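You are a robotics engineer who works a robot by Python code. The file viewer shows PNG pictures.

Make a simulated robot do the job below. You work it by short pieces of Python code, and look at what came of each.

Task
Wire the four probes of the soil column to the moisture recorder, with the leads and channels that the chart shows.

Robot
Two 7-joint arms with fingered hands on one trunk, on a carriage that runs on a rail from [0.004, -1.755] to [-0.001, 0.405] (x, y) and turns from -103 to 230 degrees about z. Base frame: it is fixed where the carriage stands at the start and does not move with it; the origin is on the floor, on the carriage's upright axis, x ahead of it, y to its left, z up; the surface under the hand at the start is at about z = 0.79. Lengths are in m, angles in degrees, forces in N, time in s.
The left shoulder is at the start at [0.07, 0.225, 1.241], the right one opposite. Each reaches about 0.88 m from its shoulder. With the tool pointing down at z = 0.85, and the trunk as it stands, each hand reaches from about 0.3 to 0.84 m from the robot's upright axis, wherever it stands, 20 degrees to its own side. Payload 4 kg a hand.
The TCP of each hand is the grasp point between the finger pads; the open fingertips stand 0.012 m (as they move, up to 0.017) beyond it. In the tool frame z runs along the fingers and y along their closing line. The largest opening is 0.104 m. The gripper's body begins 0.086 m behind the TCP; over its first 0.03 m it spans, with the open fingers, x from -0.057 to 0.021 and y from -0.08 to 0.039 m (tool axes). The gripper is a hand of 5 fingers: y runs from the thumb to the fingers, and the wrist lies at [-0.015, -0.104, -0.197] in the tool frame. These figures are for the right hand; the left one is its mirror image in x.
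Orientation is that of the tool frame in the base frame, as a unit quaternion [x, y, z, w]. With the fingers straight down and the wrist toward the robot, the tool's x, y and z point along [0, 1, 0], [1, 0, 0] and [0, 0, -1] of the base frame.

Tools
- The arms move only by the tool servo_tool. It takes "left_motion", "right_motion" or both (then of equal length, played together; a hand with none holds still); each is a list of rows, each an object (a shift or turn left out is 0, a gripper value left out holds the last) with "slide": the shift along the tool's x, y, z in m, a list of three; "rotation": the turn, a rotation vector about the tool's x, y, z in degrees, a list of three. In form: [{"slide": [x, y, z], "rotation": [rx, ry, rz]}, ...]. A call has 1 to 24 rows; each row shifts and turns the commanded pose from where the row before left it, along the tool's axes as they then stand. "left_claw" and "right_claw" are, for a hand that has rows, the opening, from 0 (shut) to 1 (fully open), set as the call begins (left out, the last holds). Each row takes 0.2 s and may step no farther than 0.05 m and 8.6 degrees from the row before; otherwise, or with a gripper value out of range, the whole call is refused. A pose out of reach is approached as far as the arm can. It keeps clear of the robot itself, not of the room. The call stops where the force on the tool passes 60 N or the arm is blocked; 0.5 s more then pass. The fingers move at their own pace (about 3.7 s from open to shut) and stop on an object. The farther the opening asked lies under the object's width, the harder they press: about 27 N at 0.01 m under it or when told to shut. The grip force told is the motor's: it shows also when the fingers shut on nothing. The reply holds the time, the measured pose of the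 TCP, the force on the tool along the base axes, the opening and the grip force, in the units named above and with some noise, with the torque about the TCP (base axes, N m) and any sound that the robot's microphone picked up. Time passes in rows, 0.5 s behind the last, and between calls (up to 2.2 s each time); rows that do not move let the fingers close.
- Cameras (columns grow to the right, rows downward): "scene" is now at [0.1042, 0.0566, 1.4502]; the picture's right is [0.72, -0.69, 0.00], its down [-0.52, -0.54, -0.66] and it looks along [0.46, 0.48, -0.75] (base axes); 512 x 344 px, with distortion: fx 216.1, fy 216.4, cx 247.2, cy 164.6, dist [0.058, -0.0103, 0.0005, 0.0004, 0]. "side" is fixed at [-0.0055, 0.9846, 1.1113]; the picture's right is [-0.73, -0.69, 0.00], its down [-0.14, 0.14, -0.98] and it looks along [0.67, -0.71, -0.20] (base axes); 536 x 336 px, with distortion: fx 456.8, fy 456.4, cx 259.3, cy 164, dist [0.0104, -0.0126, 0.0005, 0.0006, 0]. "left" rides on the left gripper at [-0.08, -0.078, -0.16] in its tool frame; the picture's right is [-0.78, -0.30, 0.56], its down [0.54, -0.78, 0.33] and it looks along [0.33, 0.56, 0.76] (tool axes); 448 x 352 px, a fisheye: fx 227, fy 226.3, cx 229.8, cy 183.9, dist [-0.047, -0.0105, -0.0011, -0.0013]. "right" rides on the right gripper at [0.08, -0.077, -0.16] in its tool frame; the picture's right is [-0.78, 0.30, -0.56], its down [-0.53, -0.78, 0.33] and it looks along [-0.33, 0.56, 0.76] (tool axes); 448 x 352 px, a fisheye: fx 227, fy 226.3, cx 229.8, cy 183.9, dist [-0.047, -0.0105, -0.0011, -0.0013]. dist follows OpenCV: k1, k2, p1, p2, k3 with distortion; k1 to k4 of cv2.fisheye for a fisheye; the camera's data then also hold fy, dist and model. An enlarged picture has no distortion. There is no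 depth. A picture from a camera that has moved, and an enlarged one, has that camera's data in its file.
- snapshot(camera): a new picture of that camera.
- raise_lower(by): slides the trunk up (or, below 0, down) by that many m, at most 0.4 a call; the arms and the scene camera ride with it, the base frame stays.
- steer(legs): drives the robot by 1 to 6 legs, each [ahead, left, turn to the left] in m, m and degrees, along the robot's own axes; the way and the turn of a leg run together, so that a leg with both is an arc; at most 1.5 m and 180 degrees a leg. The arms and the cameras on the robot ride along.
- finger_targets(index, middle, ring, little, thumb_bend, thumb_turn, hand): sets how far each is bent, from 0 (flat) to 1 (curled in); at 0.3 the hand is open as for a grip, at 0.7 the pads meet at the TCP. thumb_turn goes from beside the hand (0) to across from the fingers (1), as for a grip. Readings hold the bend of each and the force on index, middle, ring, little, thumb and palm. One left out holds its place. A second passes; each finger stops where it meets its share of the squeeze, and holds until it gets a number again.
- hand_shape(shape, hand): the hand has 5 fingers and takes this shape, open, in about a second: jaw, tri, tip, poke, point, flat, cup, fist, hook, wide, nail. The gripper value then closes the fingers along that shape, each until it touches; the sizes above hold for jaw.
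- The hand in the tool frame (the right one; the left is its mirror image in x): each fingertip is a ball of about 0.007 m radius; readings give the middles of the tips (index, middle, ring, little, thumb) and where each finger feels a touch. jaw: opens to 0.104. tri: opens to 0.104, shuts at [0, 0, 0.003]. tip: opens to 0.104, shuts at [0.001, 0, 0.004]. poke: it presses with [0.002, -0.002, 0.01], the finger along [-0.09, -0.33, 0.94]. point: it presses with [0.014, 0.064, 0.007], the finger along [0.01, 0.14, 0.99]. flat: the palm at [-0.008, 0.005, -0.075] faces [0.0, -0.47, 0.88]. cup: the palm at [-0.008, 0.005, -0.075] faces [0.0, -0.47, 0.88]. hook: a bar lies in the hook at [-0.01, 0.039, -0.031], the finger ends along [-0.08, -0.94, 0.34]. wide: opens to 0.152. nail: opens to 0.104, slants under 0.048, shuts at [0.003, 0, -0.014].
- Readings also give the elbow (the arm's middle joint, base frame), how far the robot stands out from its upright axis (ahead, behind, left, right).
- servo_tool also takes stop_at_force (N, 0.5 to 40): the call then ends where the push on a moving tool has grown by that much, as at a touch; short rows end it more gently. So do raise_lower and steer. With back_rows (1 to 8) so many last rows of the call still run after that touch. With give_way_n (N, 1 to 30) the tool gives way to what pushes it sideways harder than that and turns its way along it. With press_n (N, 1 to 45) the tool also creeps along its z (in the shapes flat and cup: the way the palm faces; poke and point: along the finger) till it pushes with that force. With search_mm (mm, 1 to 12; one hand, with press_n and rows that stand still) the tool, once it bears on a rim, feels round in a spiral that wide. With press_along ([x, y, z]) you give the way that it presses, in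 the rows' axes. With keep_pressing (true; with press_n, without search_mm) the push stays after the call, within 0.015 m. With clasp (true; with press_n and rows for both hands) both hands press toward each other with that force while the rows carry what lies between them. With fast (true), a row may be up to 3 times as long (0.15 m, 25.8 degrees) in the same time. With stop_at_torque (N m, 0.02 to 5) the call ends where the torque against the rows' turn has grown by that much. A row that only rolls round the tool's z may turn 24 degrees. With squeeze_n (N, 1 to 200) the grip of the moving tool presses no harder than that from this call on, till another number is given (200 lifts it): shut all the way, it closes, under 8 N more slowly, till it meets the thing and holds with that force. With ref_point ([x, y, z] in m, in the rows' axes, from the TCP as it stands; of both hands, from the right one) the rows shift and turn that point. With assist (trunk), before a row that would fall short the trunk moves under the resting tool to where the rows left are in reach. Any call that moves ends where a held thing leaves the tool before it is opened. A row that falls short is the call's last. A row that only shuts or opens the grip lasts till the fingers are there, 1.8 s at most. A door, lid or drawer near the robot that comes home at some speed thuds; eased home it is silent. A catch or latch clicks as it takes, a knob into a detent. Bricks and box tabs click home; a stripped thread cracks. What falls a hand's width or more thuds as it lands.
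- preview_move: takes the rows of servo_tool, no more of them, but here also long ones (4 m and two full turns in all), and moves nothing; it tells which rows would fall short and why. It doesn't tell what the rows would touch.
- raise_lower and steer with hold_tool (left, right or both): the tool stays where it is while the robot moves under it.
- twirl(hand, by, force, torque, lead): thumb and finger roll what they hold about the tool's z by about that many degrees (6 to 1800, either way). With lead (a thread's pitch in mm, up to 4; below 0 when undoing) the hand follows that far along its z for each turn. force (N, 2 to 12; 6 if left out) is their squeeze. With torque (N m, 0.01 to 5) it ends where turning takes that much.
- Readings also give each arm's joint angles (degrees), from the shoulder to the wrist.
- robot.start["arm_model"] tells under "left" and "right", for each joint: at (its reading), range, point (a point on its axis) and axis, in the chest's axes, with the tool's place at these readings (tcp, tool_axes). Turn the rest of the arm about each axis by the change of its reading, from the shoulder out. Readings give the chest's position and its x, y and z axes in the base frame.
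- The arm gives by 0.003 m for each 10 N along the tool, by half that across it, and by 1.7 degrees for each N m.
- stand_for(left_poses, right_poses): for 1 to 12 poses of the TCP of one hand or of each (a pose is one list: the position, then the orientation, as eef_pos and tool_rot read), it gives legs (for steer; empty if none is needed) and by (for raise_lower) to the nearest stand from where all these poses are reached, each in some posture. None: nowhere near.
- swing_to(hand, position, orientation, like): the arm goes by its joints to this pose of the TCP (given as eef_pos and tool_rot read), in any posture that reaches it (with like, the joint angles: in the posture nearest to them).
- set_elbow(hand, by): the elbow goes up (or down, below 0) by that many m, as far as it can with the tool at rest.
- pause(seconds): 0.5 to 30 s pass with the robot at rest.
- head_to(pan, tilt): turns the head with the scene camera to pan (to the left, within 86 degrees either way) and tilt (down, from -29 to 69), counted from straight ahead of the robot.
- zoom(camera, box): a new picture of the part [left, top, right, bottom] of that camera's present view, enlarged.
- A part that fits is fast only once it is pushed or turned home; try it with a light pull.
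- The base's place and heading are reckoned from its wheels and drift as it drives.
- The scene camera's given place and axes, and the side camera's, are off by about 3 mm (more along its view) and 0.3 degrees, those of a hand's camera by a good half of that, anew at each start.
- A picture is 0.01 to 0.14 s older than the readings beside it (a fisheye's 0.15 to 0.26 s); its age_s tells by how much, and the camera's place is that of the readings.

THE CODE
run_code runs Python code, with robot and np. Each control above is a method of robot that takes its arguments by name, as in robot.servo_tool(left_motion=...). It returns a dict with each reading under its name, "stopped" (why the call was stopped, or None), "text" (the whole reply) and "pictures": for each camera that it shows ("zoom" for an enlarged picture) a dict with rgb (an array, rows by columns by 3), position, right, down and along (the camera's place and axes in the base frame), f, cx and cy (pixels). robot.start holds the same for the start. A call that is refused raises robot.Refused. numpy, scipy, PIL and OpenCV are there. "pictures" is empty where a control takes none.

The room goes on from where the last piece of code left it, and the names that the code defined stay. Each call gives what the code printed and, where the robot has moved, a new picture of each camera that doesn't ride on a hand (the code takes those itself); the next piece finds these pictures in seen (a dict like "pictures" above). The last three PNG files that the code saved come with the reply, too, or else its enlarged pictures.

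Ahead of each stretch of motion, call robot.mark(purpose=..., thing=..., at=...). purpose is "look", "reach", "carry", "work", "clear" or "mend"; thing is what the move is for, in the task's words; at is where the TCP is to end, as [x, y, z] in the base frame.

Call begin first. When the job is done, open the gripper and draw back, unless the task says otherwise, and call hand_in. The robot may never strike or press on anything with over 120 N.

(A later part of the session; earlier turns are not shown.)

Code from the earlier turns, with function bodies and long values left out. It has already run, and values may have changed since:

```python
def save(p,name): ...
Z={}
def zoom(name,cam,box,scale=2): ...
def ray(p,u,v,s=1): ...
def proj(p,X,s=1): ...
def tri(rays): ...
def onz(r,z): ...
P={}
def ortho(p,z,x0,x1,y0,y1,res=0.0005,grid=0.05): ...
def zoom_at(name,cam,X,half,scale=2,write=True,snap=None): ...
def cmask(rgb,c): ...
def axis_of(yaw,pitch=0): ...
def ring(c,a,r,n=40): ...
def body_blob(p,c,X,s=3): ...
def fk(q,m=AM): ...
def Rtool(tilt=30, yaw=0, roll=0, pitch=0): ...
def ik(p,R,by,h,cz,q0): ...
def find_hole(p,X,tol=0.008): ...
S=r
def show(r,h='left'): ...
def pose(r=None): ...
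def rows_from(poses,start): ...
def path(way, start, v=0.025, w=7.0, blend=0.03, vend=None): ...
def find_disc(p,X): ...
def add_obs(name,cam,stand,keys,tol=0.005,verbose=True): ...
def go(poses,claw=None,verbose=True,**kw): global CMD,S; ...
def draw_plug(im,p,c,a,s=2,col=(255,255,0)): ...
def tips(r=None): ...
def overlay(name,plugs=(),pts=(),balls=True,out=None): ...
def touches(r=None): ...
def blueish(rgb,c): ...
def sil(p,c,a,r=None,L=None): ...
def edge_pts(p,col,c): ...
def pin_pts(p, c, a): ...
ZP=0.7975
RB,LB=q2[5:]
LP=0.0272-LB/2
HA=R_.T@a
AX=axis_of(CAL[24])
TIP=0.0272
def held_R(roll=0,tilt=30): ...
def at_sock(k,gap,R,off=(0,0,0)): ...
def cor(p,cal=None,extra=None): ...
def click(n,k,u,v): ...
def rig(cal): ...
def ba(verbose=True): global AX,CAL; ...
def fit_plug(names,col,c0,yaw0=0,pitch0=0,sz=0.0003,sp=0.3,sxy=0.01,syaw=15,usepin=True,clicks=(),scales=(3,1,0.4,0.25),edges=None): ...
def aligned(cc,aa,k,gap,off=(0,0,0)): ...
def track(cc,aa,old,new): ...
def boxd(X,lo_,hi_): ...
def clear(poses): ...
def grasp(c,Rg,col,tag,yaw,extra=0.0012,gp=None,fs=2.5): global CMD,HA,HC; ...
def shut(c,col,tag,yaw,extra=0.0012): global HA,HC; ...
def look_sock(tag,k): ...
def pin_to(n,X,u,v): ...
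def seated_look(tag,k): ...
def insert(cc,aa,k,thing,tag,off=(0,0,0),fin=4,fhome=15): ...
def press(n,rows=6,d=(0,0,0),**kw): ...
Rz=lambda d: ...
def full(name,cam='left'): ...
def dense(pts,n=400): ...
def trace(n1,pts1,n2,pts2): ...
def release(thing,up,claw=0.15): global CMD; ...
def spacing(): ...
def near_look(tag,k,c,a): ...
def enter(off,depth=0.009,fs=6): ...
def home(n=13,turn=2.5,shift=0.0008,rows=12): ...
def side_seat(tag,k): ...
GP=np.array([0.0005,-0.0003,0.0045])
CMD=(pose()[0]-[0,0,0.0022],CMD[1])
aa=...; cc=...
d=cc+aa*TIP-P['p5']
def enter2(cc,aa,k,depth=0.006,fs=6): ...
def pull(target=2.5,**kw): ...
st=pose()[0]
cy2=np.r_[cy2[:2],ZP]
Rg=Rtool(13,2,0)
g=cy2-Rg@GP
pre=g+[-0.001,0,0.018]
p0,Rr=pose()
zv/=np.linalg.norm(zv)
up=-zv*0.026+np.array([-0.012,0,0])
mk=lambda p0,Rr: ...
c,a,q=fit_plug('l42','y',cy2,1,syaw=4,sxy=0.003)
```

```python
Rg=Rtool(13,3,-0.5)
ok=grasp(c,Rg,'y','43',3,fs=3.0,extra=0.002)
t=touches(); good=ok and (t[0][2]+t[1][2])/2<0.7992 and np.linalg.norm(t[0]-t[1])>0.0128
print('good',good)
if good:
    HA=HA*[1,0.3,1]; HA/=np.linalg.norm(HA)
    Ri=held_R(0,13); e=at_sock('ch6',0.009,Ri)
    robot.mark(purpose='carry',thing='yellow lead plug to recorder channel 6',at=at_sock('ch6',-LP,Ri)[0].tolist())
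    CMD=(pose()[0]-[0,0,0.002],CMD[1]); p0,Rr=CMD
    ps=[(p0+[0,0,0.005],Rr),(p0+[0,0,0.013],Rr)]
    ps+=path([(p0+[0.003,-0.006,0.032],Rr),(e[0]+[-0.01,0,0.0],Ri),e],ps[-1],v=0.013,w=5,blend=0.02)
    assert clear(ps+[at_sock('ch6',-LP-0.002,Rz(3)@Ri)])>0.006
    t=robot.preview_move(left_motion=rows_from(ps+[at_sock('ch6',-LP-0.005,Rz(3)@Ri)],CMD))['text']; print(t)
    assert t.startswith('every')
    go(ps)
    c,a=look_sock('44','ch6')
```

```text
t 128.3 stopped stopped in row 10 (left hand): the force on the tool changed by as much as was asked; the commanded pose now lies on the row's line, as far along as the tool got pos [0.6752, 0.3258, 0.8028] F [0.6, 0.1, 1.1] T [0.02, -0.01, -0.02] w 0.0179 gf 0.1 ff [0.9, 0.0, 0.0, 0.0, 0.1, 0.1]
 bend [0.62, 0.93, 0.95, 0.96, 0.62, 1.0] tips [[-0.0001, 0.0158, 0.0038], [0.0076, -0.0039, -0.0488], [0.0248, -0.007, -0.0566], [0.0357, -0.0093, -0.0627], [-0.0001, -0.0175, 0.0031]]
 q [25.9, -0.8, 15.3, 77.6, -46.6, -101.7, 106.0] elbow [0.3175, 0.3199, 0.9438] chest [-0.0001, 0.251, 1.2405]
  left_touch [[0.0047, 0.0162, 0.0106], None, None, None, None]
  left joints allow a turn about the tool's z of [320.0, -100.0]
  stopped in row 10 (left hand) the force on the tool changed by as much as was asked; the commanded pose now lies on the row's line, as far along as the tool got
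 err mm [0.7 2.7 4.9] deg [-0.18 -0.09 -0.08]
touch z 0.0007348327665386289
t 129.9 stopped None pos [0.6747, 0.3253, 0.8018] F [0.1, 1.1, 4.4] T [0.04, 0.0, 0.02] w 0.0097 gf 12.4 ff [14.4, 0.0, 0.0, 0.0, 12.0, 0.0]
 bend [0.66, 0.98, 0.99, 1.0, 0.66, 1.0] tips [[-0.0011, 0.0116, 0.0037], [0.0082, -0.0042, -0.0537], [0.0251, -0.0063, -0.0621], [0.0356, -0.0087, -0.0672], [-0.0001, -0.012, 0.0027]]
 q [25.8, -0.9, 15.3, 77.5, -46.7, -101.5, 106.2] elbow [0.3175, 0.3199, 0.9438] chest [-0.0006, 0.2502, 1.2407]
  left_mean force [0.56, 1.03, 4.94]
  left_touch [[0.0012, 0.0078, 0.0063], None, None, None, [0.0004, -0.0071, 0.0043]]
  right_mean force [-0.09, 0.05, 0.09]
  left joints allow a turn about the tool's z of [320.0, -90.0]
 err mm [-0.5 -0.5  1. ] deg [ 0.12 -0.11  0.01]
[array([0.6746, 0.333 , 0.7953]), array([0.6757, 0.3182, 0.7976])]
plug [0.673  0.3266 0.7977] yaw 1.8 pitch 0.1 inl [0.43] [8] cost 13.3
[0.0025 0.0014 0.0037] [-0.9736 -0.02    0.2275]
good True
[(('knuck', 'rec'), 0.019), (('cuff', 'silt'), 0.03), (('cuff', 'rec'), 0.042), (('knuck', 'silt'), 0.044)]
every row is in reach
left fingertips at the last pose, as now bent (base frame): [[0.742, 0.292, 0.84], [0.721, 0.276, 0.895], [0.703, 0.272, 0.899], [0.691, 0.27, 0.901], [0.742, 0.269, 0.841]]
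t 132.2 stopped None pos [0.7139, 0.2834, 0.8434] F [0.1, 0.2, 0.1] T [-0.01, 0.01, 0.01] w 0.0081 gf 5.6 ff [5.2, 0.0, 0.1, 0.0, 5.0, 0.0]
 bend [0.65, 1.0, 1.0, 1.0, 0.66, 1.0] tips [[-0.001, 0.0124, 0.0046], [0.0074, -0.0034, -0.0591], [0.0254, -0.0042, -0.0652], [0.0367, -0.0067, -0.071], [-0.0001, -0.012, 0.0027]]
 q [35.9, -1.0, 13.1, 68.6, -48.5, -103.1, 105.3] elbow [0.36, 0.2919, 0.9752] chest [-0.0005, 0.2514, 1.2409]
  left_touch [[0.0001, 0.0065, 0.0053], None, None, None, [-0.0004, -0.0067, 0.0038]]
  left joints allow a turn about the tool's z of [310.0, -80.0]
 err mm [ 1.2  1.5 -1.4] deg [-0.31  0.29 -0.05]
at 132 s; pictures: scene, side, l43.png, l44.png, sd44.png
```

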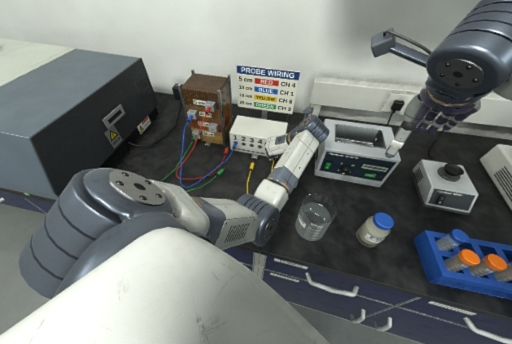

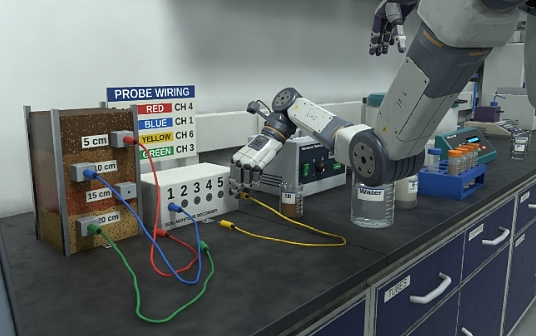

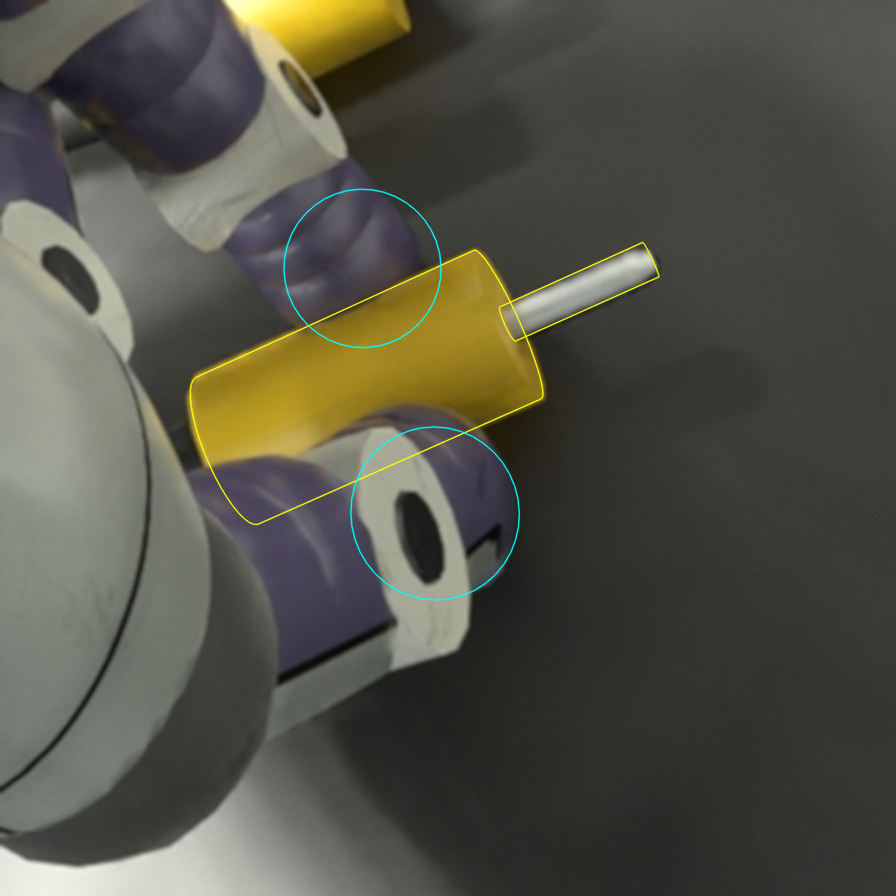

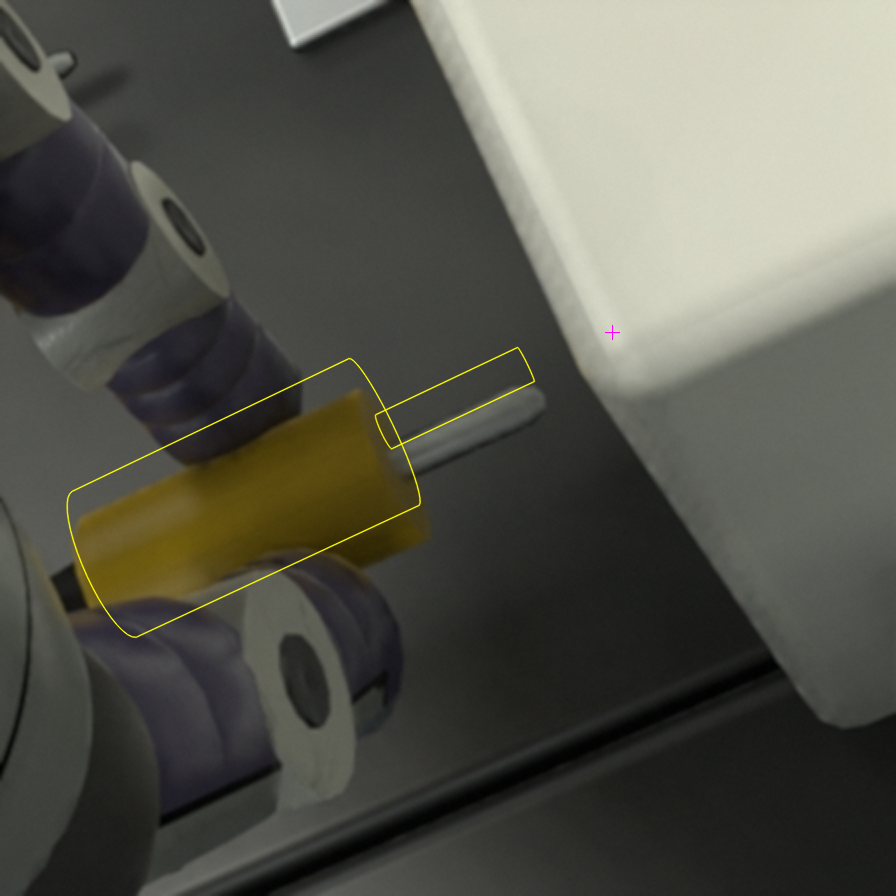

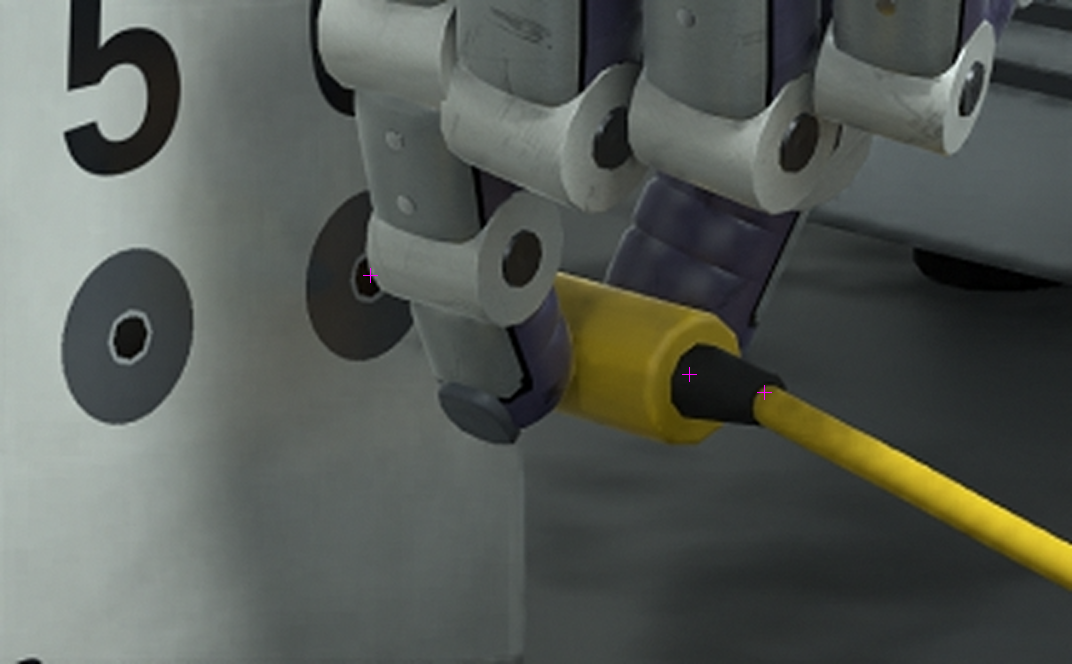

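```python
def fix_x_by_edge(n,pts,r=0.0035):
    o0=P['ch3']+AX*(0.0004+r)+[0,0,0.05-r]; dv=np.cross([0,0,1.],AX); ds=[]
    for u,v in pts:
        o,d=ray(cor(Z[n]),u,v,2); m=np.cross(d,dv); m/=np.linalg.norm(m); m*=np.sign(m[0]); ds.append(((o0-o)@m-r)/m[0])
    print(n,'dx',np.array(ds)*1000); Z[n]['position']=Z[n]['position']+[np.mean(ds),0,0]
def fit_free_y(names,*a,**k):
    import io,contextlib
    n=names[0]; base=Z[n]['position'].copy(); dy=0
    for it in range(3):
        Z[n]['position']=base+[0,dy,0]
        with contextlib.redirect_stdout(io.StringIO()): cc,aa,q=fit_plug(names,*a,**k)
        if it==0: print('as read',(cc+aa*TIP)*1000,q[3:])
        break
    return cc,aa,q
fix_x_by_edge('l44',[(413,2),(480,150),(575,358)])
pin_to('sd44',P['ch5'],129.5,336.5)
cc,aa,q=fit_plug(['l44','sd44'],'y',c+[0,-0.002,0],0,0.5,sz=0.004,sp=8,clicks=[('sd44',-LB/2,698,381),('sd44',-0.0243,771,402),('l44',TIP,544,399)],edges={'sd44':[562,411,610,425,665,441,558,270,630,290,705,311]})
print('tip-sock',(cc+aa*TIP-P['ch6'])*1000,'c-pred',(cc-c)*1000)
overlay('l44',[(cc,aa)],[P['ch6']+[0.0015,-0.024,0.049]],balls=False); overlay('sd44',[(cc,aa)],[P['ch6'],cc-aa*LB/2,cc-aa*0.0243],balls=False)
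```

```text
l44 dx [0.8707 0.9788 1.0685]
sd44 shift [ 0.3874 -0.0908]
plug [0.7132 0.2823 0.8383] yaw -0.7 pitch 1.0 inl [0.32 1.  ] [8, 0] cost 12.8
tip-sock [-6.9209 -1.4675 -1.9089] c-pred [ 0.9336 -2.4359 -0.9857]
at 132 s; pictures: l44.png, sd44.png
```

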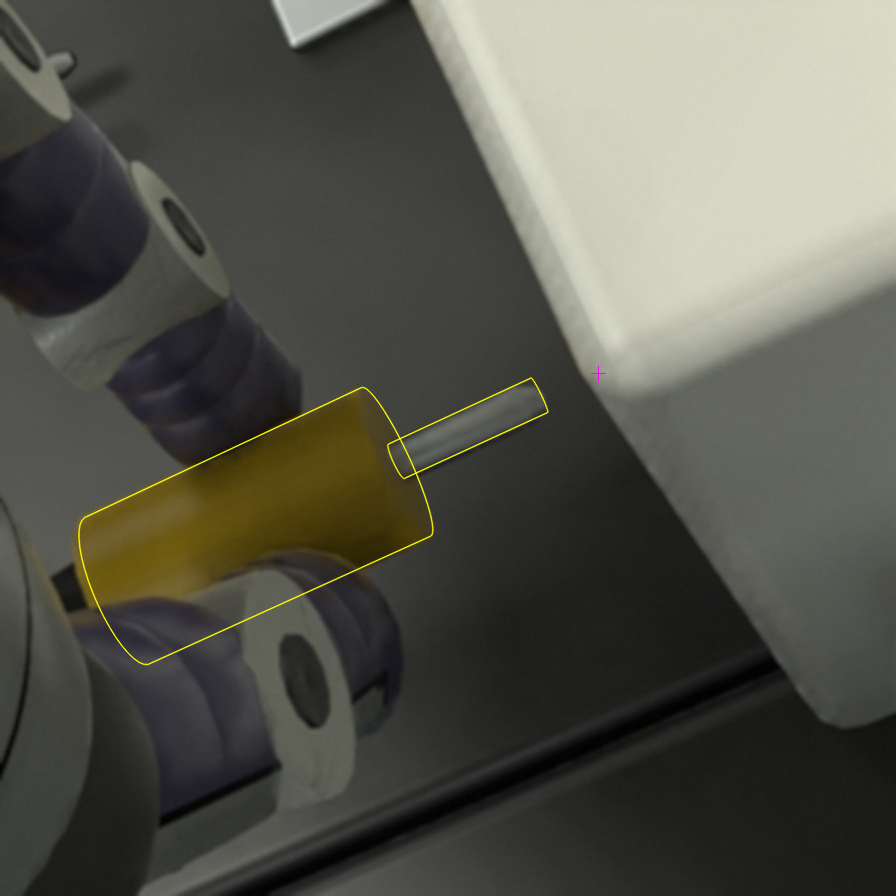

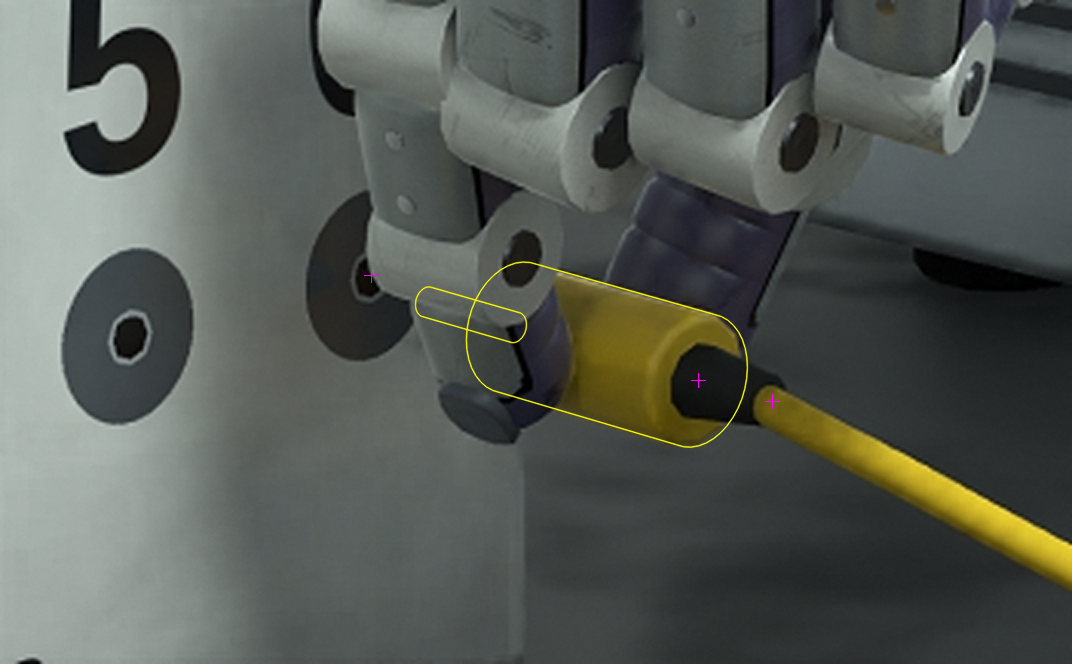

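```python
robot.mark(purpose='work',thing='yellow lead plug into recorder channel 6',at=at_sock('ch6',-LP,Ri)[0].tolist())
old=CMD; e=aligned(cc,aa,'ch6',0.0025)
go(path([e],CMD,v=0.004,w=3,blend=0.002),squeeze_n=200); c,a=track(cc,aa,old,e)
near_look('45','ch6',c,a)
```

```text
t 133.2 stopped None pos [0.7179, 0.2836, 0.8455] F [-0.5, -0.4, -0.1] T [0.0, -0.03, 0.02] w 0.0087 gf 12.1 ff [10.9, 0.0, 0.1, 0.1, 11.1, 0.0]
 bend [0.67, 1.0, 1.0, 1.0, 0.66, 1.0] tips [[-0.0012, 0.0116, 0.0033], [0.0077, -0.0027, -0.0586], [0.0267, -0.0054, -0.0653], [0.0368, -0.0059, -0.07], [-0.0001, -0.012, 0.0027]]
 q [37.8, -0.6, 13.6, 66.2, -48.6, -103.8, 105.6] elbow [0.3691, 0.2855, 0.9847] chest [-0.0005, 0.2514, 1.2409]
  left_touch [[-0.0011, 0.0056, 0.0033], None, None, None, [-0.0004, -0.0067, 0.0047]]
  left joints allow a turn about the tool's z of [300.0, -80.0]
 err mm [ 0.7  0.8 -1.6] deg [-0.07  0.48 -0.23]
at 133 s; pictures: scene, side, l45.png, sd45.png
```

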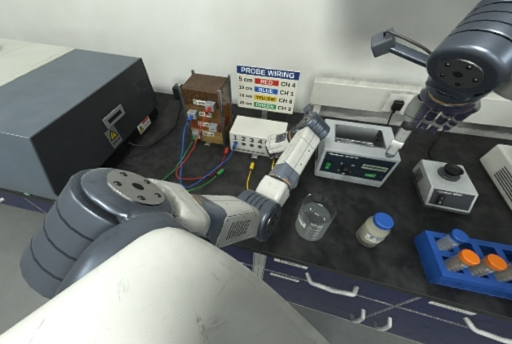

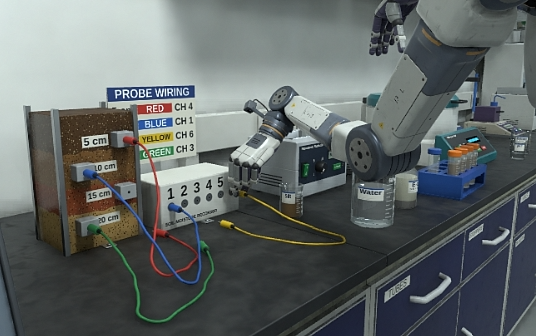

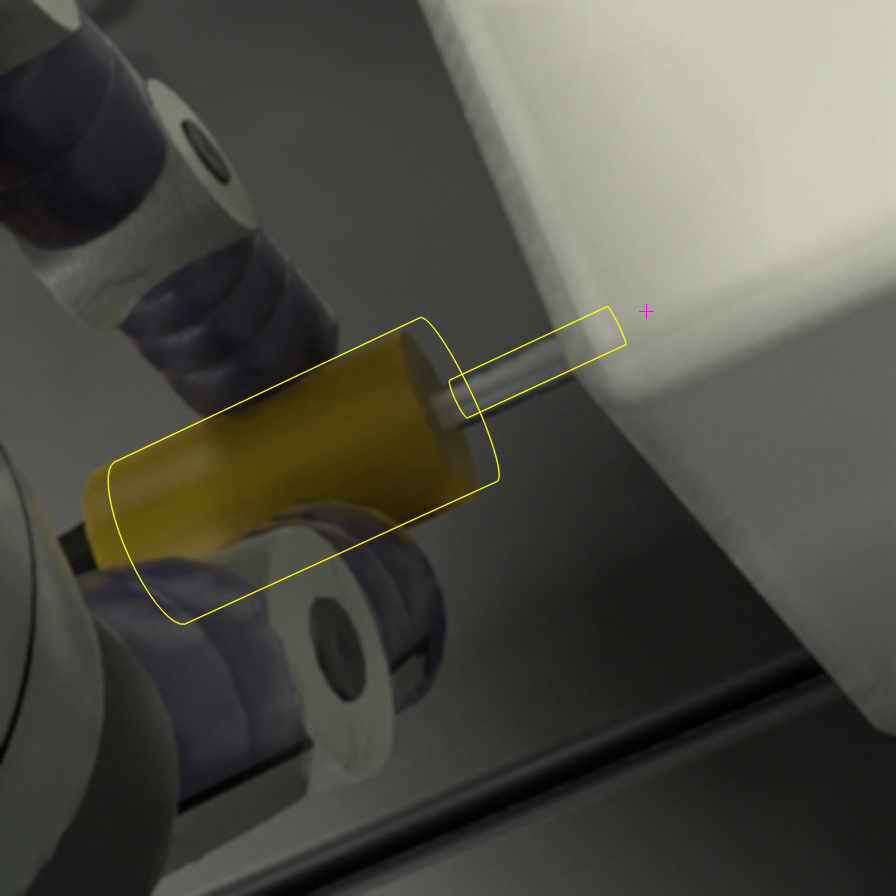

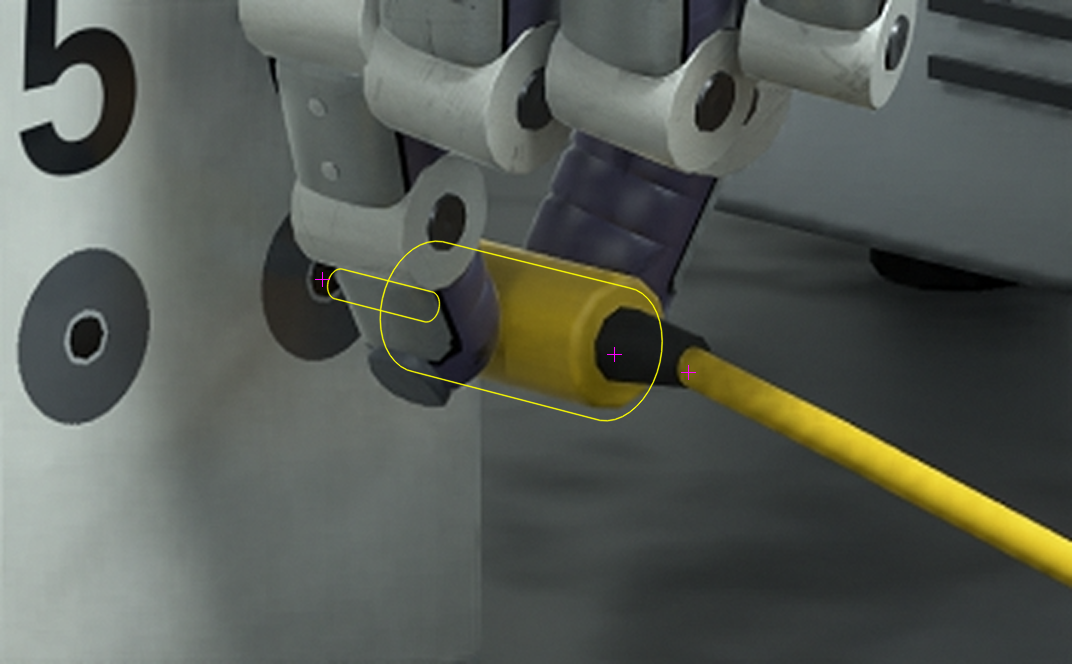

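```python
fix_x_by_edge('l45',[(419,2),(490,178),(560,340)])
pin_to('sd45',P['ch5'],86,336.5)
cc,aa,q=fit_plug(['l45','sd45'],'y',c,0,0.5,sz=0.004,sp=8,usepin=False,clicks=[('sd45',-LB/2,621,344),('sd45',-0.0243,694,364)],edges={'sd45':[482,375,530,389,585,404,483,238,550,255,625,275]})
d=cc+aa*TIP-P['ch6']; print('tip-sock',d*1000)
assert abs(d[1])<0.002 and abs(d[2])<0.002
if enter2(cc,aa,'ch6'): home(n=16,rows=15)
side_seat('46','ch6')
```

```text
l45 dx [1.2733 1.4085 1.2761]
sd45 shift [ 5.4874 -4.2908]
plug [0.7167 0.2832 0.8414] yaw -2.1 pitch -0.3 inl [0.21 1.  ] [0, 0] cost 9.4
tip-sock [-3.4728 -1.2654  0.5959]
t 135.1 stopped None pos [0.726, 0.2814, 0.8454] F [-5.1, 0.4, -0.2] T [0.01, -0.03, 0.02] w 0.0087 gf 27.0 ff [18.8, 0.1, 0.1, 0.0, 17.9, 0.0]
 bend [0.67, 1.0, 1.0, 1.0, 0.67, 1.0] tips [[-0.0018, 0.0095, 0.0041], [0.0079, -0.0035, -0.0587], [0.0267, -0.0054, -0.0653], [0.0372, -0.0061, -0.0712], [0.0012, -0.0112, 0.0025]]
 q [40.3, -0.2, 14.3, 61.5, -49.1, -103.5, 108.9] elbow [0.3792, 0.2809, 0.9914] chest [-0.0017, 0.2514, 1.241]
  left_touch [[-0.0016, 0.0066, 0.0034], None, None, None, [0.0, -0.0072, 0.0028]]
  left joints allow a turn about the tool's z of [300.0, -70.0]
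 err mm [-0.6 -1.6 -1. ] deg [-0.    0.51 -0.13]
moved [ 8.1 -2.2 -0.1]
t 138.4 stopped None pos [0.7363, 0.2812, 0.845] F [-15.7, 1.9, 2.3] T [0.04, 0.08, 0.06] w 0.0067 gf 27.2 ff [26.3, 0.1, 0.0, 0.0, 24.7, 0.0]
 bend [0.66, 1.0, 1.0, 1.0, 0.67, 1.0] tips [[-0.0007, 0.0105, 0.0042], [0.0079, -0.0035, -0.0587], [0.0267, -0.0054, -0.0653], [0.0372, -0.0061, -0.0712], [0.0017, -0.0109, 0.0024]]
 q [44.2, 0.7, 15.3, 54.4, -49.3, -102.9, 112.5] elbow [0.3968, 0.278, 1.0113] chest [-0.0024, 0.25, 1.2402]
  left_mean force [-11.67, 1.55, 1.33]
  left_touch [[0.0003, 0.0082, 0.0043], None, None, None, [0.0013, -0.0059, 0.0033]]
  right_mean force [0.12, -0.02, 0.05]
  left joints allow a turn about the tool's z of [260.0, -50.0]
  heard snap
 err mm [ 9.7 -1.  -1.4] deg [0.26 0.74 0.05]
moved [10.3 -0.2 -0.4]
at 138 s; pictures: scene, side, sd46.png
```

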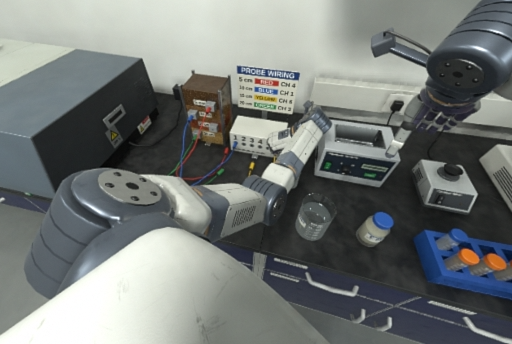

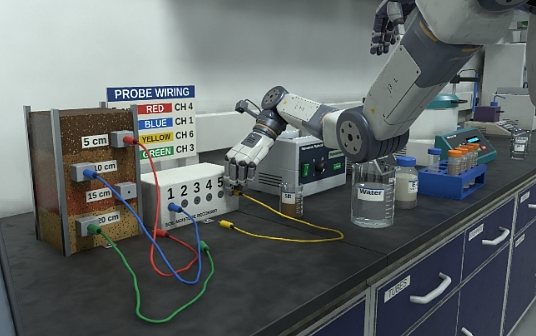

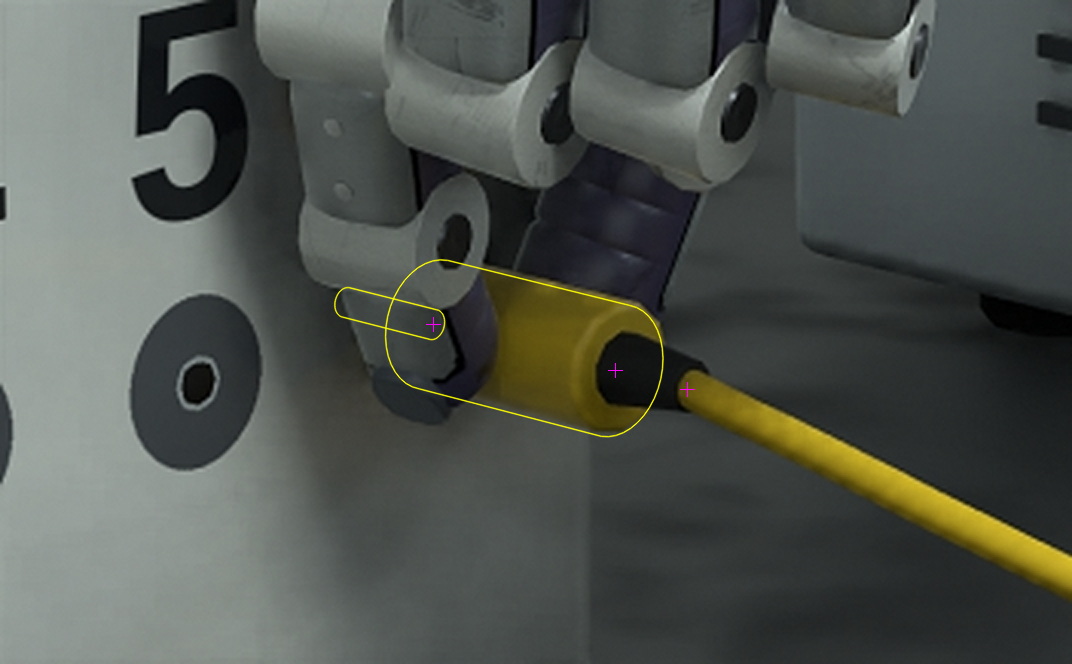

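```python
pull(2.8,squeeze_n=19)
side_seat('47','ch6'); zoom('sd47b','side',[130,190,280,295])['cam']='side'
zoom_at('sc47','scene',np.array([0.65,0.47,0.81]),50)
```

```text
t 139.5 stopped None pos [0.7336, 0.2802, 0.8456] F [0.6, 2.9, -1.0] T [0.0, 0.01, -0.06] w 0.007 gf 18.9 ff [19.4, 0.0, 0.0, 0.0, 17.8, 0.0]
 bend [0.67, 1.0, 1.0, 1.0, 0.67, 1.0] tips [[-0.0007, 0.0105, 0.0042], [0.0079, -0.0035, -0.0587], [0.0267, -0.0054, -0.0653], [0.0372, -0.0061, -0.0712], [-0.002, -0.0113, 0.003]]
 q [42.8, 0.2, 15.0, 57.3, -49.5, -103.4, 111.8] elbow [0.3904, 0.2815, 1.0042] chest [-0.0006, 0.2505, 1.2411]
  left_mean force [0.18, 1.76, 0.04]
  left_touch [[-0.001, 0.007, 0.0046], None, None, None, [-0.0025, -0.0055, 0.0039]]
  right_mean force [-0.13, -0.41, -0.29]
  left joints allow a turn about the tool's z of [300.0, -60.0]
 err mm [ 7.9 -0.9  0.6] deg [-0.17 -0.35 -0.37]
moved [-2.7 -1.   0.6]
at 140 s; pictures: scene, side, sd47.png, sd47b.png, sc47.png
```

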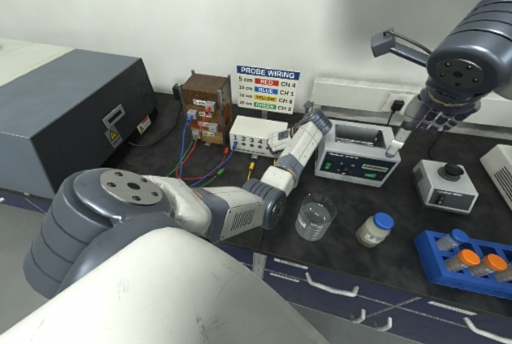

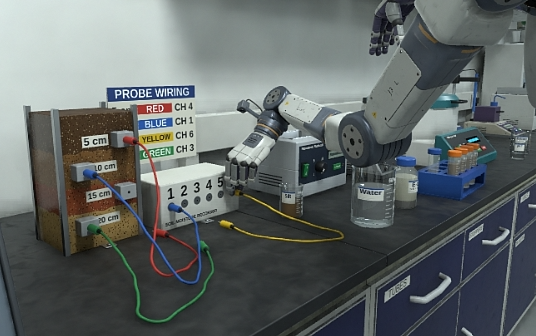

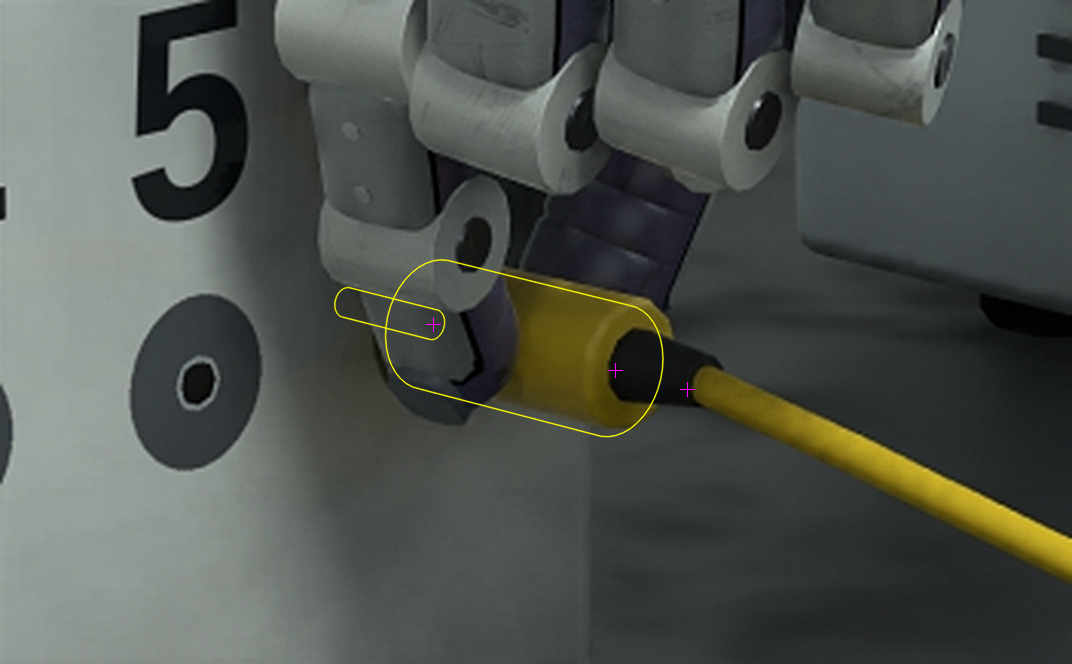

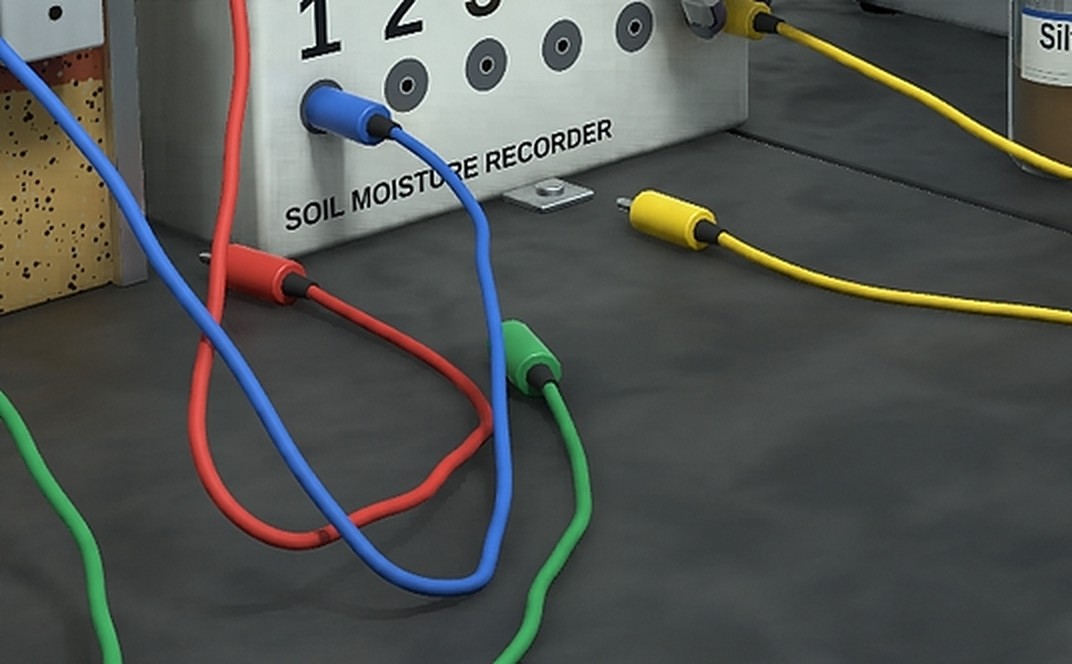

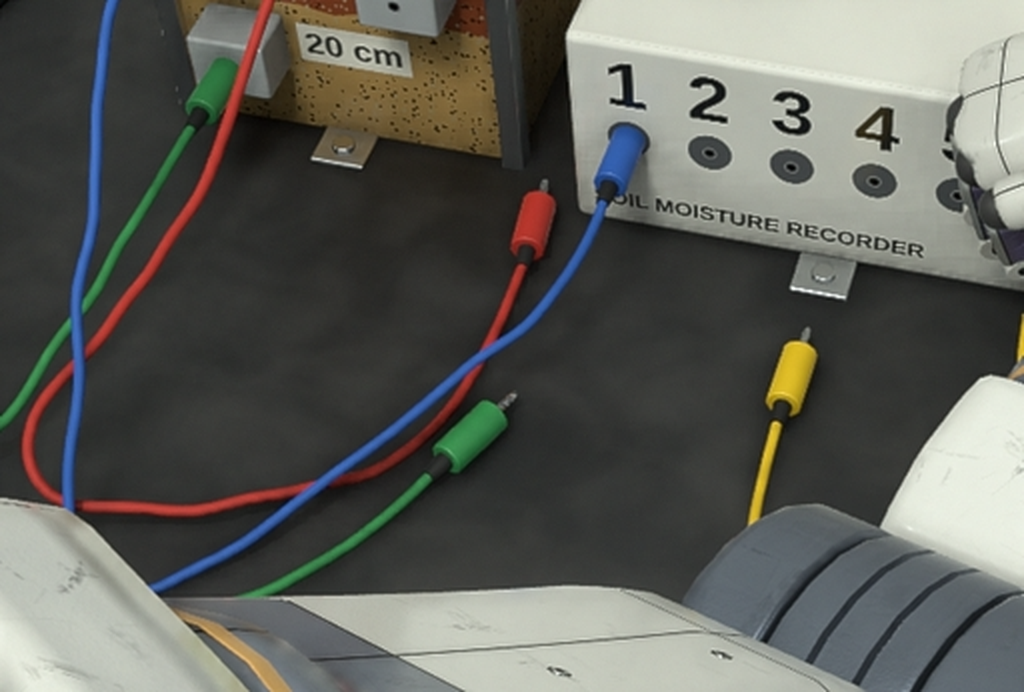

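```python
st=pose()[0]; go([(CMD[0]-AX*0.0017+[0,0.0008,0],CMD[1])]*3); print((pose()[0]-st)*1000)
pin_to('sc47',P['ch3'],791,166)
def two_view(tip,rel,n1='sc47',n2='sd47b'):
    A=tri([ray(cor(Z[n1]),*tip[0],2),ray(cor(Z[n2]),*tip[1],2)])[0] if tip[1] else onz(ray(cor(Z[n1]),*tip[0],2),ZP)
    B=tri([ray(cor(Z[n1]),*rel[0],2),ray(cor(Z[n2]),*rel[1],2)])[0]
    a=(A-B)/np.linalg.norm(A-B); c=B+a*0.0243; yw=np.degrees(np.arctan2(a[1],a[0])); print(c,'yaw',yw,'len',np.linalg.norm(A-B)); return c,yw
cr2,yr2=two_view([(545,182),(202,258)],[(524,263),(310,291)])
cg2,yg2=two_view([(515,394),None],[(432,475),(547,385)])
cy1,yy1=two_view([(807,329),(619,203)],[(778,419),(721,237)])
print('blue');BL=trace('sc47',[602,205,580,255,552,298,525,328,490,350,455,378,420,410,380,440,340,470,300,502,260,532,200,567],'sd47b',[398,133,430,158,465,195,482,225,485,270,495,320,499,380,502,440,504,500,495,545,485,578,450,588])
print('red low');RL=trace('sc47',[522,268,505,310,488,345,460,395,430,430,395,457,350,478],'sd47b',[315,295,360,320,420,352,465,385,486,415,482,435,450,462,425,492,370,512,330,535])
print('red high');RH=trace('sc47',[266,2,245,70,222,140,200,195,165,250,135,293,95,345,55,385,30,440],'sd47b',[238,0,241,50,235,120,228,200,219,270,210,330,198,400,200,450,215,490,245,522])
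```

```text
t 140.2 stopped None pos [0.7318, 0.2802, 0.8452] F [3.4, 2.3, 0.8] T [-0.01, 0.01, -0.06] w 0.0073 gf 19.3 ff [19.6, 0.0, 0.0, 0.0, 18.1, 0.0]
 bend [0.67, 1.0, 1.0, 1.0, 0.67, 1.0] tips [[-0.0021, 0.0107, 0.0034], [0.0079, -0.0035, -0.0587], [0.0267, -0.0054, -0.0653], [0.0372, -0.0061, -0.0712], [-0.0017, -0.0105, 0.0029]]
 q [42.5, 0.1, 15.0, 57.8, -49.5, -103.4, 111.8] elbow [0.386, 0.2774, 1.0017] chest [-0.0003, 0.2504, 1.2411]
  left_mean force [2.73, 1.6, 1.18]
  left_touch [[-0.0015, 0.0067, 0.0039], None, None, None, [-0.002, -0.0069, 0.0034]]
  right_mean force [0.25, -0.3, 0.2]
  left joints allow a turn about the tool's z of [300.0, -60.0]
 err mm [ 7.8 -1.7  0.2] deg [-0.29 -0.36 -0.38]
[-1.8  0.  -0.4]
sc47 shift [ 1.1794 -0.8879]
[0.7316 0.492  0.7972] yaw 7.664204277498733 len 0.04908646522081539
[0.6157 0.4793 0.7974] yaw -21.94980077711742 len 0.04901577376382803
[0.6753 0.3671 0.7975] yaw 0.17088370085238214 len 0.04951108692004497
blue
[0.707 0.453 0.84 ] miss 0.2
[0.684 0.455 0.834] miss 0.1
[0.663 0.46  0.83 ] miss 0.2
[0.649 0.467 0.826] miss 0.1
[0.636 0.477 0.825] miss 0.0
[0.622 0.487 0.821] miss 0.1
[0.607 0.496 0.816] miss 0.1
[0.593 0.507 0.812] miss 0.1
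[0.578 0.518 0.808] miss 0.1
[0.564 0.529 0.803] miss 0.0
[0.55  0.54  0.799] miss 0.1
[0.532 0.557 0.795] miss 0.0
red low
[0.705 0.489 0.797] miss 0.7
[0.683 0.489 0.795] miss 0.1
[0.664 0.49  0.794] miss 0.1
[0.637 0.493 0.792] miss 0.0
[0.652 0.516 0.747] miss 0.0
[0.622 0.518 0.764] miss 0.0
[0.586 0.519 0.794] miss 0.0
red high
[0.663 0.555 0.928] miss 44.7
[0.646 0.56  0.924] miss 23.7
[0.627 0.564 0.92 ] miss 2.5
[0.615 0.572 0.903] miss 0.0
[0.603 0.583 0.885] miss 0.1
[0.592 0.593 0.87 ] miss 0.0
[0.579 0.607 0.853] miss 0.1
[0.566 0.62  0.841] miss 0.0
[0.551 0.627 0.825] miss 0.0
at 140 s; pictures: scene, side
```

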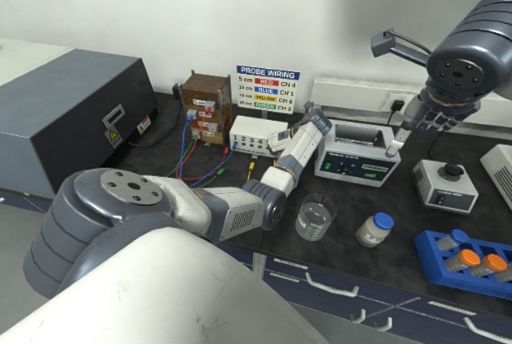

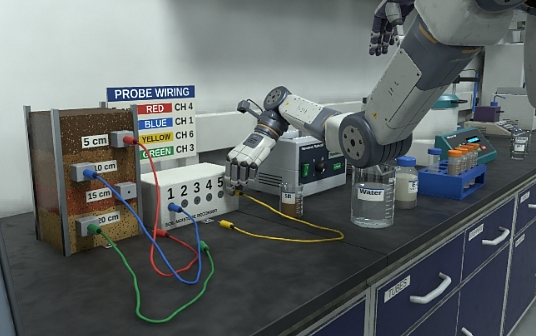

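```python
cy1=np.r_[cy1[:2],ZP]
Rg=Rtool(14,1,-0.5); g=cy1-Rg@GP; pre=g+[-0.001,0,0.018]
p0,Rr=pose(); up=np.array([-0.014,0.002,0.024])
mk=lambda p0,Rr: path([(p0+up,Rr),(np.array([0.69,0.335,0.865]),Rg),(pre+[0,0,0.014],Rg),(pre,Rg)],(p0,Rr),v=0.018,w=6,blend=0.02)
assert clear(mk(p0,Rr)[1:]+[(g,Rg)])>0.006
release('yellow lead plug in channel 6',up,0.19)
robot.mark(purpose='reach',thing='second yellow lead plug',at=g.tolist())
go(mk(*CMD),squeeze_n=10); print(spacing())
side_seat('48b','ch6')
zoom_at('l48','left',cy1+[0,0,0.006],46); c,a,q=fit_plug('l48','y',cy1,0,syaw=3,sxy=0.003); overlay('l48',[(c,a)])
zoom_at('l48t','left',pose()[0]+pose()[1]@np.array([0,-0.03,-0.04]),80)
```

```text
[(('knuck', 'rec'), 0.045), (('cuff', 'silt'), 0.057), (('wrist', 'silt'), 0.062), (('cuff', 'rec'), 0.067)]
t 141.1 stopped None pos [0.7335, 0.2787, 0.8443] F [-0.7, 0.2, -0.4] T [0.01, 0.03, 0.02] w 0.0193 gf 0.0 ff [0.0, 0.1, 0.0, 0.0, 0.1, 0.0]
 bend [0.61, 0.97, 0.99, 1.0, 0.62, 1.0] tips [[-0.0009, 0.0171, 0.0044], [0.0072, -0.0042, -0.0531], [0.0246, -0.0062, -0.0614], [0.0355, -0.0089, -0.0684], [0.0, -0.0179, 0.0035]]
 q [42.7, 0.2, 15.1, 57.3, -49.4, -103.3, 112.0] elbow [0.3891, 0.2783, 1.0042] chest [-0.0005, 0.2501, 1.241]
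  left joints allow a turn about the tool's z of [290.0, -60.0]
 err mm [ 7.6 -3.2 -0.7] deg [-0.3  -0.36 -0.27]
t 143.6 stopped None pos [0.6723, 0.3689, 0.8196] F [0.8, -0.8, 0.1] T [-0.01, 0.0, -0.04] w 0.0191 gf 0.0 ff [0.0, 0.0, 0.1, 0.0, 0.1, 0.0]
 bend [0.61, 0.93, 0.95, 0.96, 0.62, 1.0] tips [[0.0006, 0.0171, 0.0034], [0.0092, -0.0035, -0.047], [0.026, -0.0068, -0.0554], [0.0359, -0.008, -0.0621], [-0.0005, -0.0184, 0.0035]]
 q [22.1, 1.3, 18.2, 85.8, -45.5, -100.9, 98.8] elbow [0.3104, 0.3359, 0.9333] chest [-0.0005, 0.2501, 1.2411]
  left joints allow a turn about the tool's z of [150.0, -110.0]
 err mm [-1.4  1.5 -0.4] deg [ 0.15 -0.13 -0.  ]
0.035500000000000004
plug [0.6733 0.3667 0.7976] yaw -0.6 pitch 0.0 inl [0.54] [8] cost 14.5
at 144 s; pictures: scene, side, sd48b.png, l48.png, l48t.png
```

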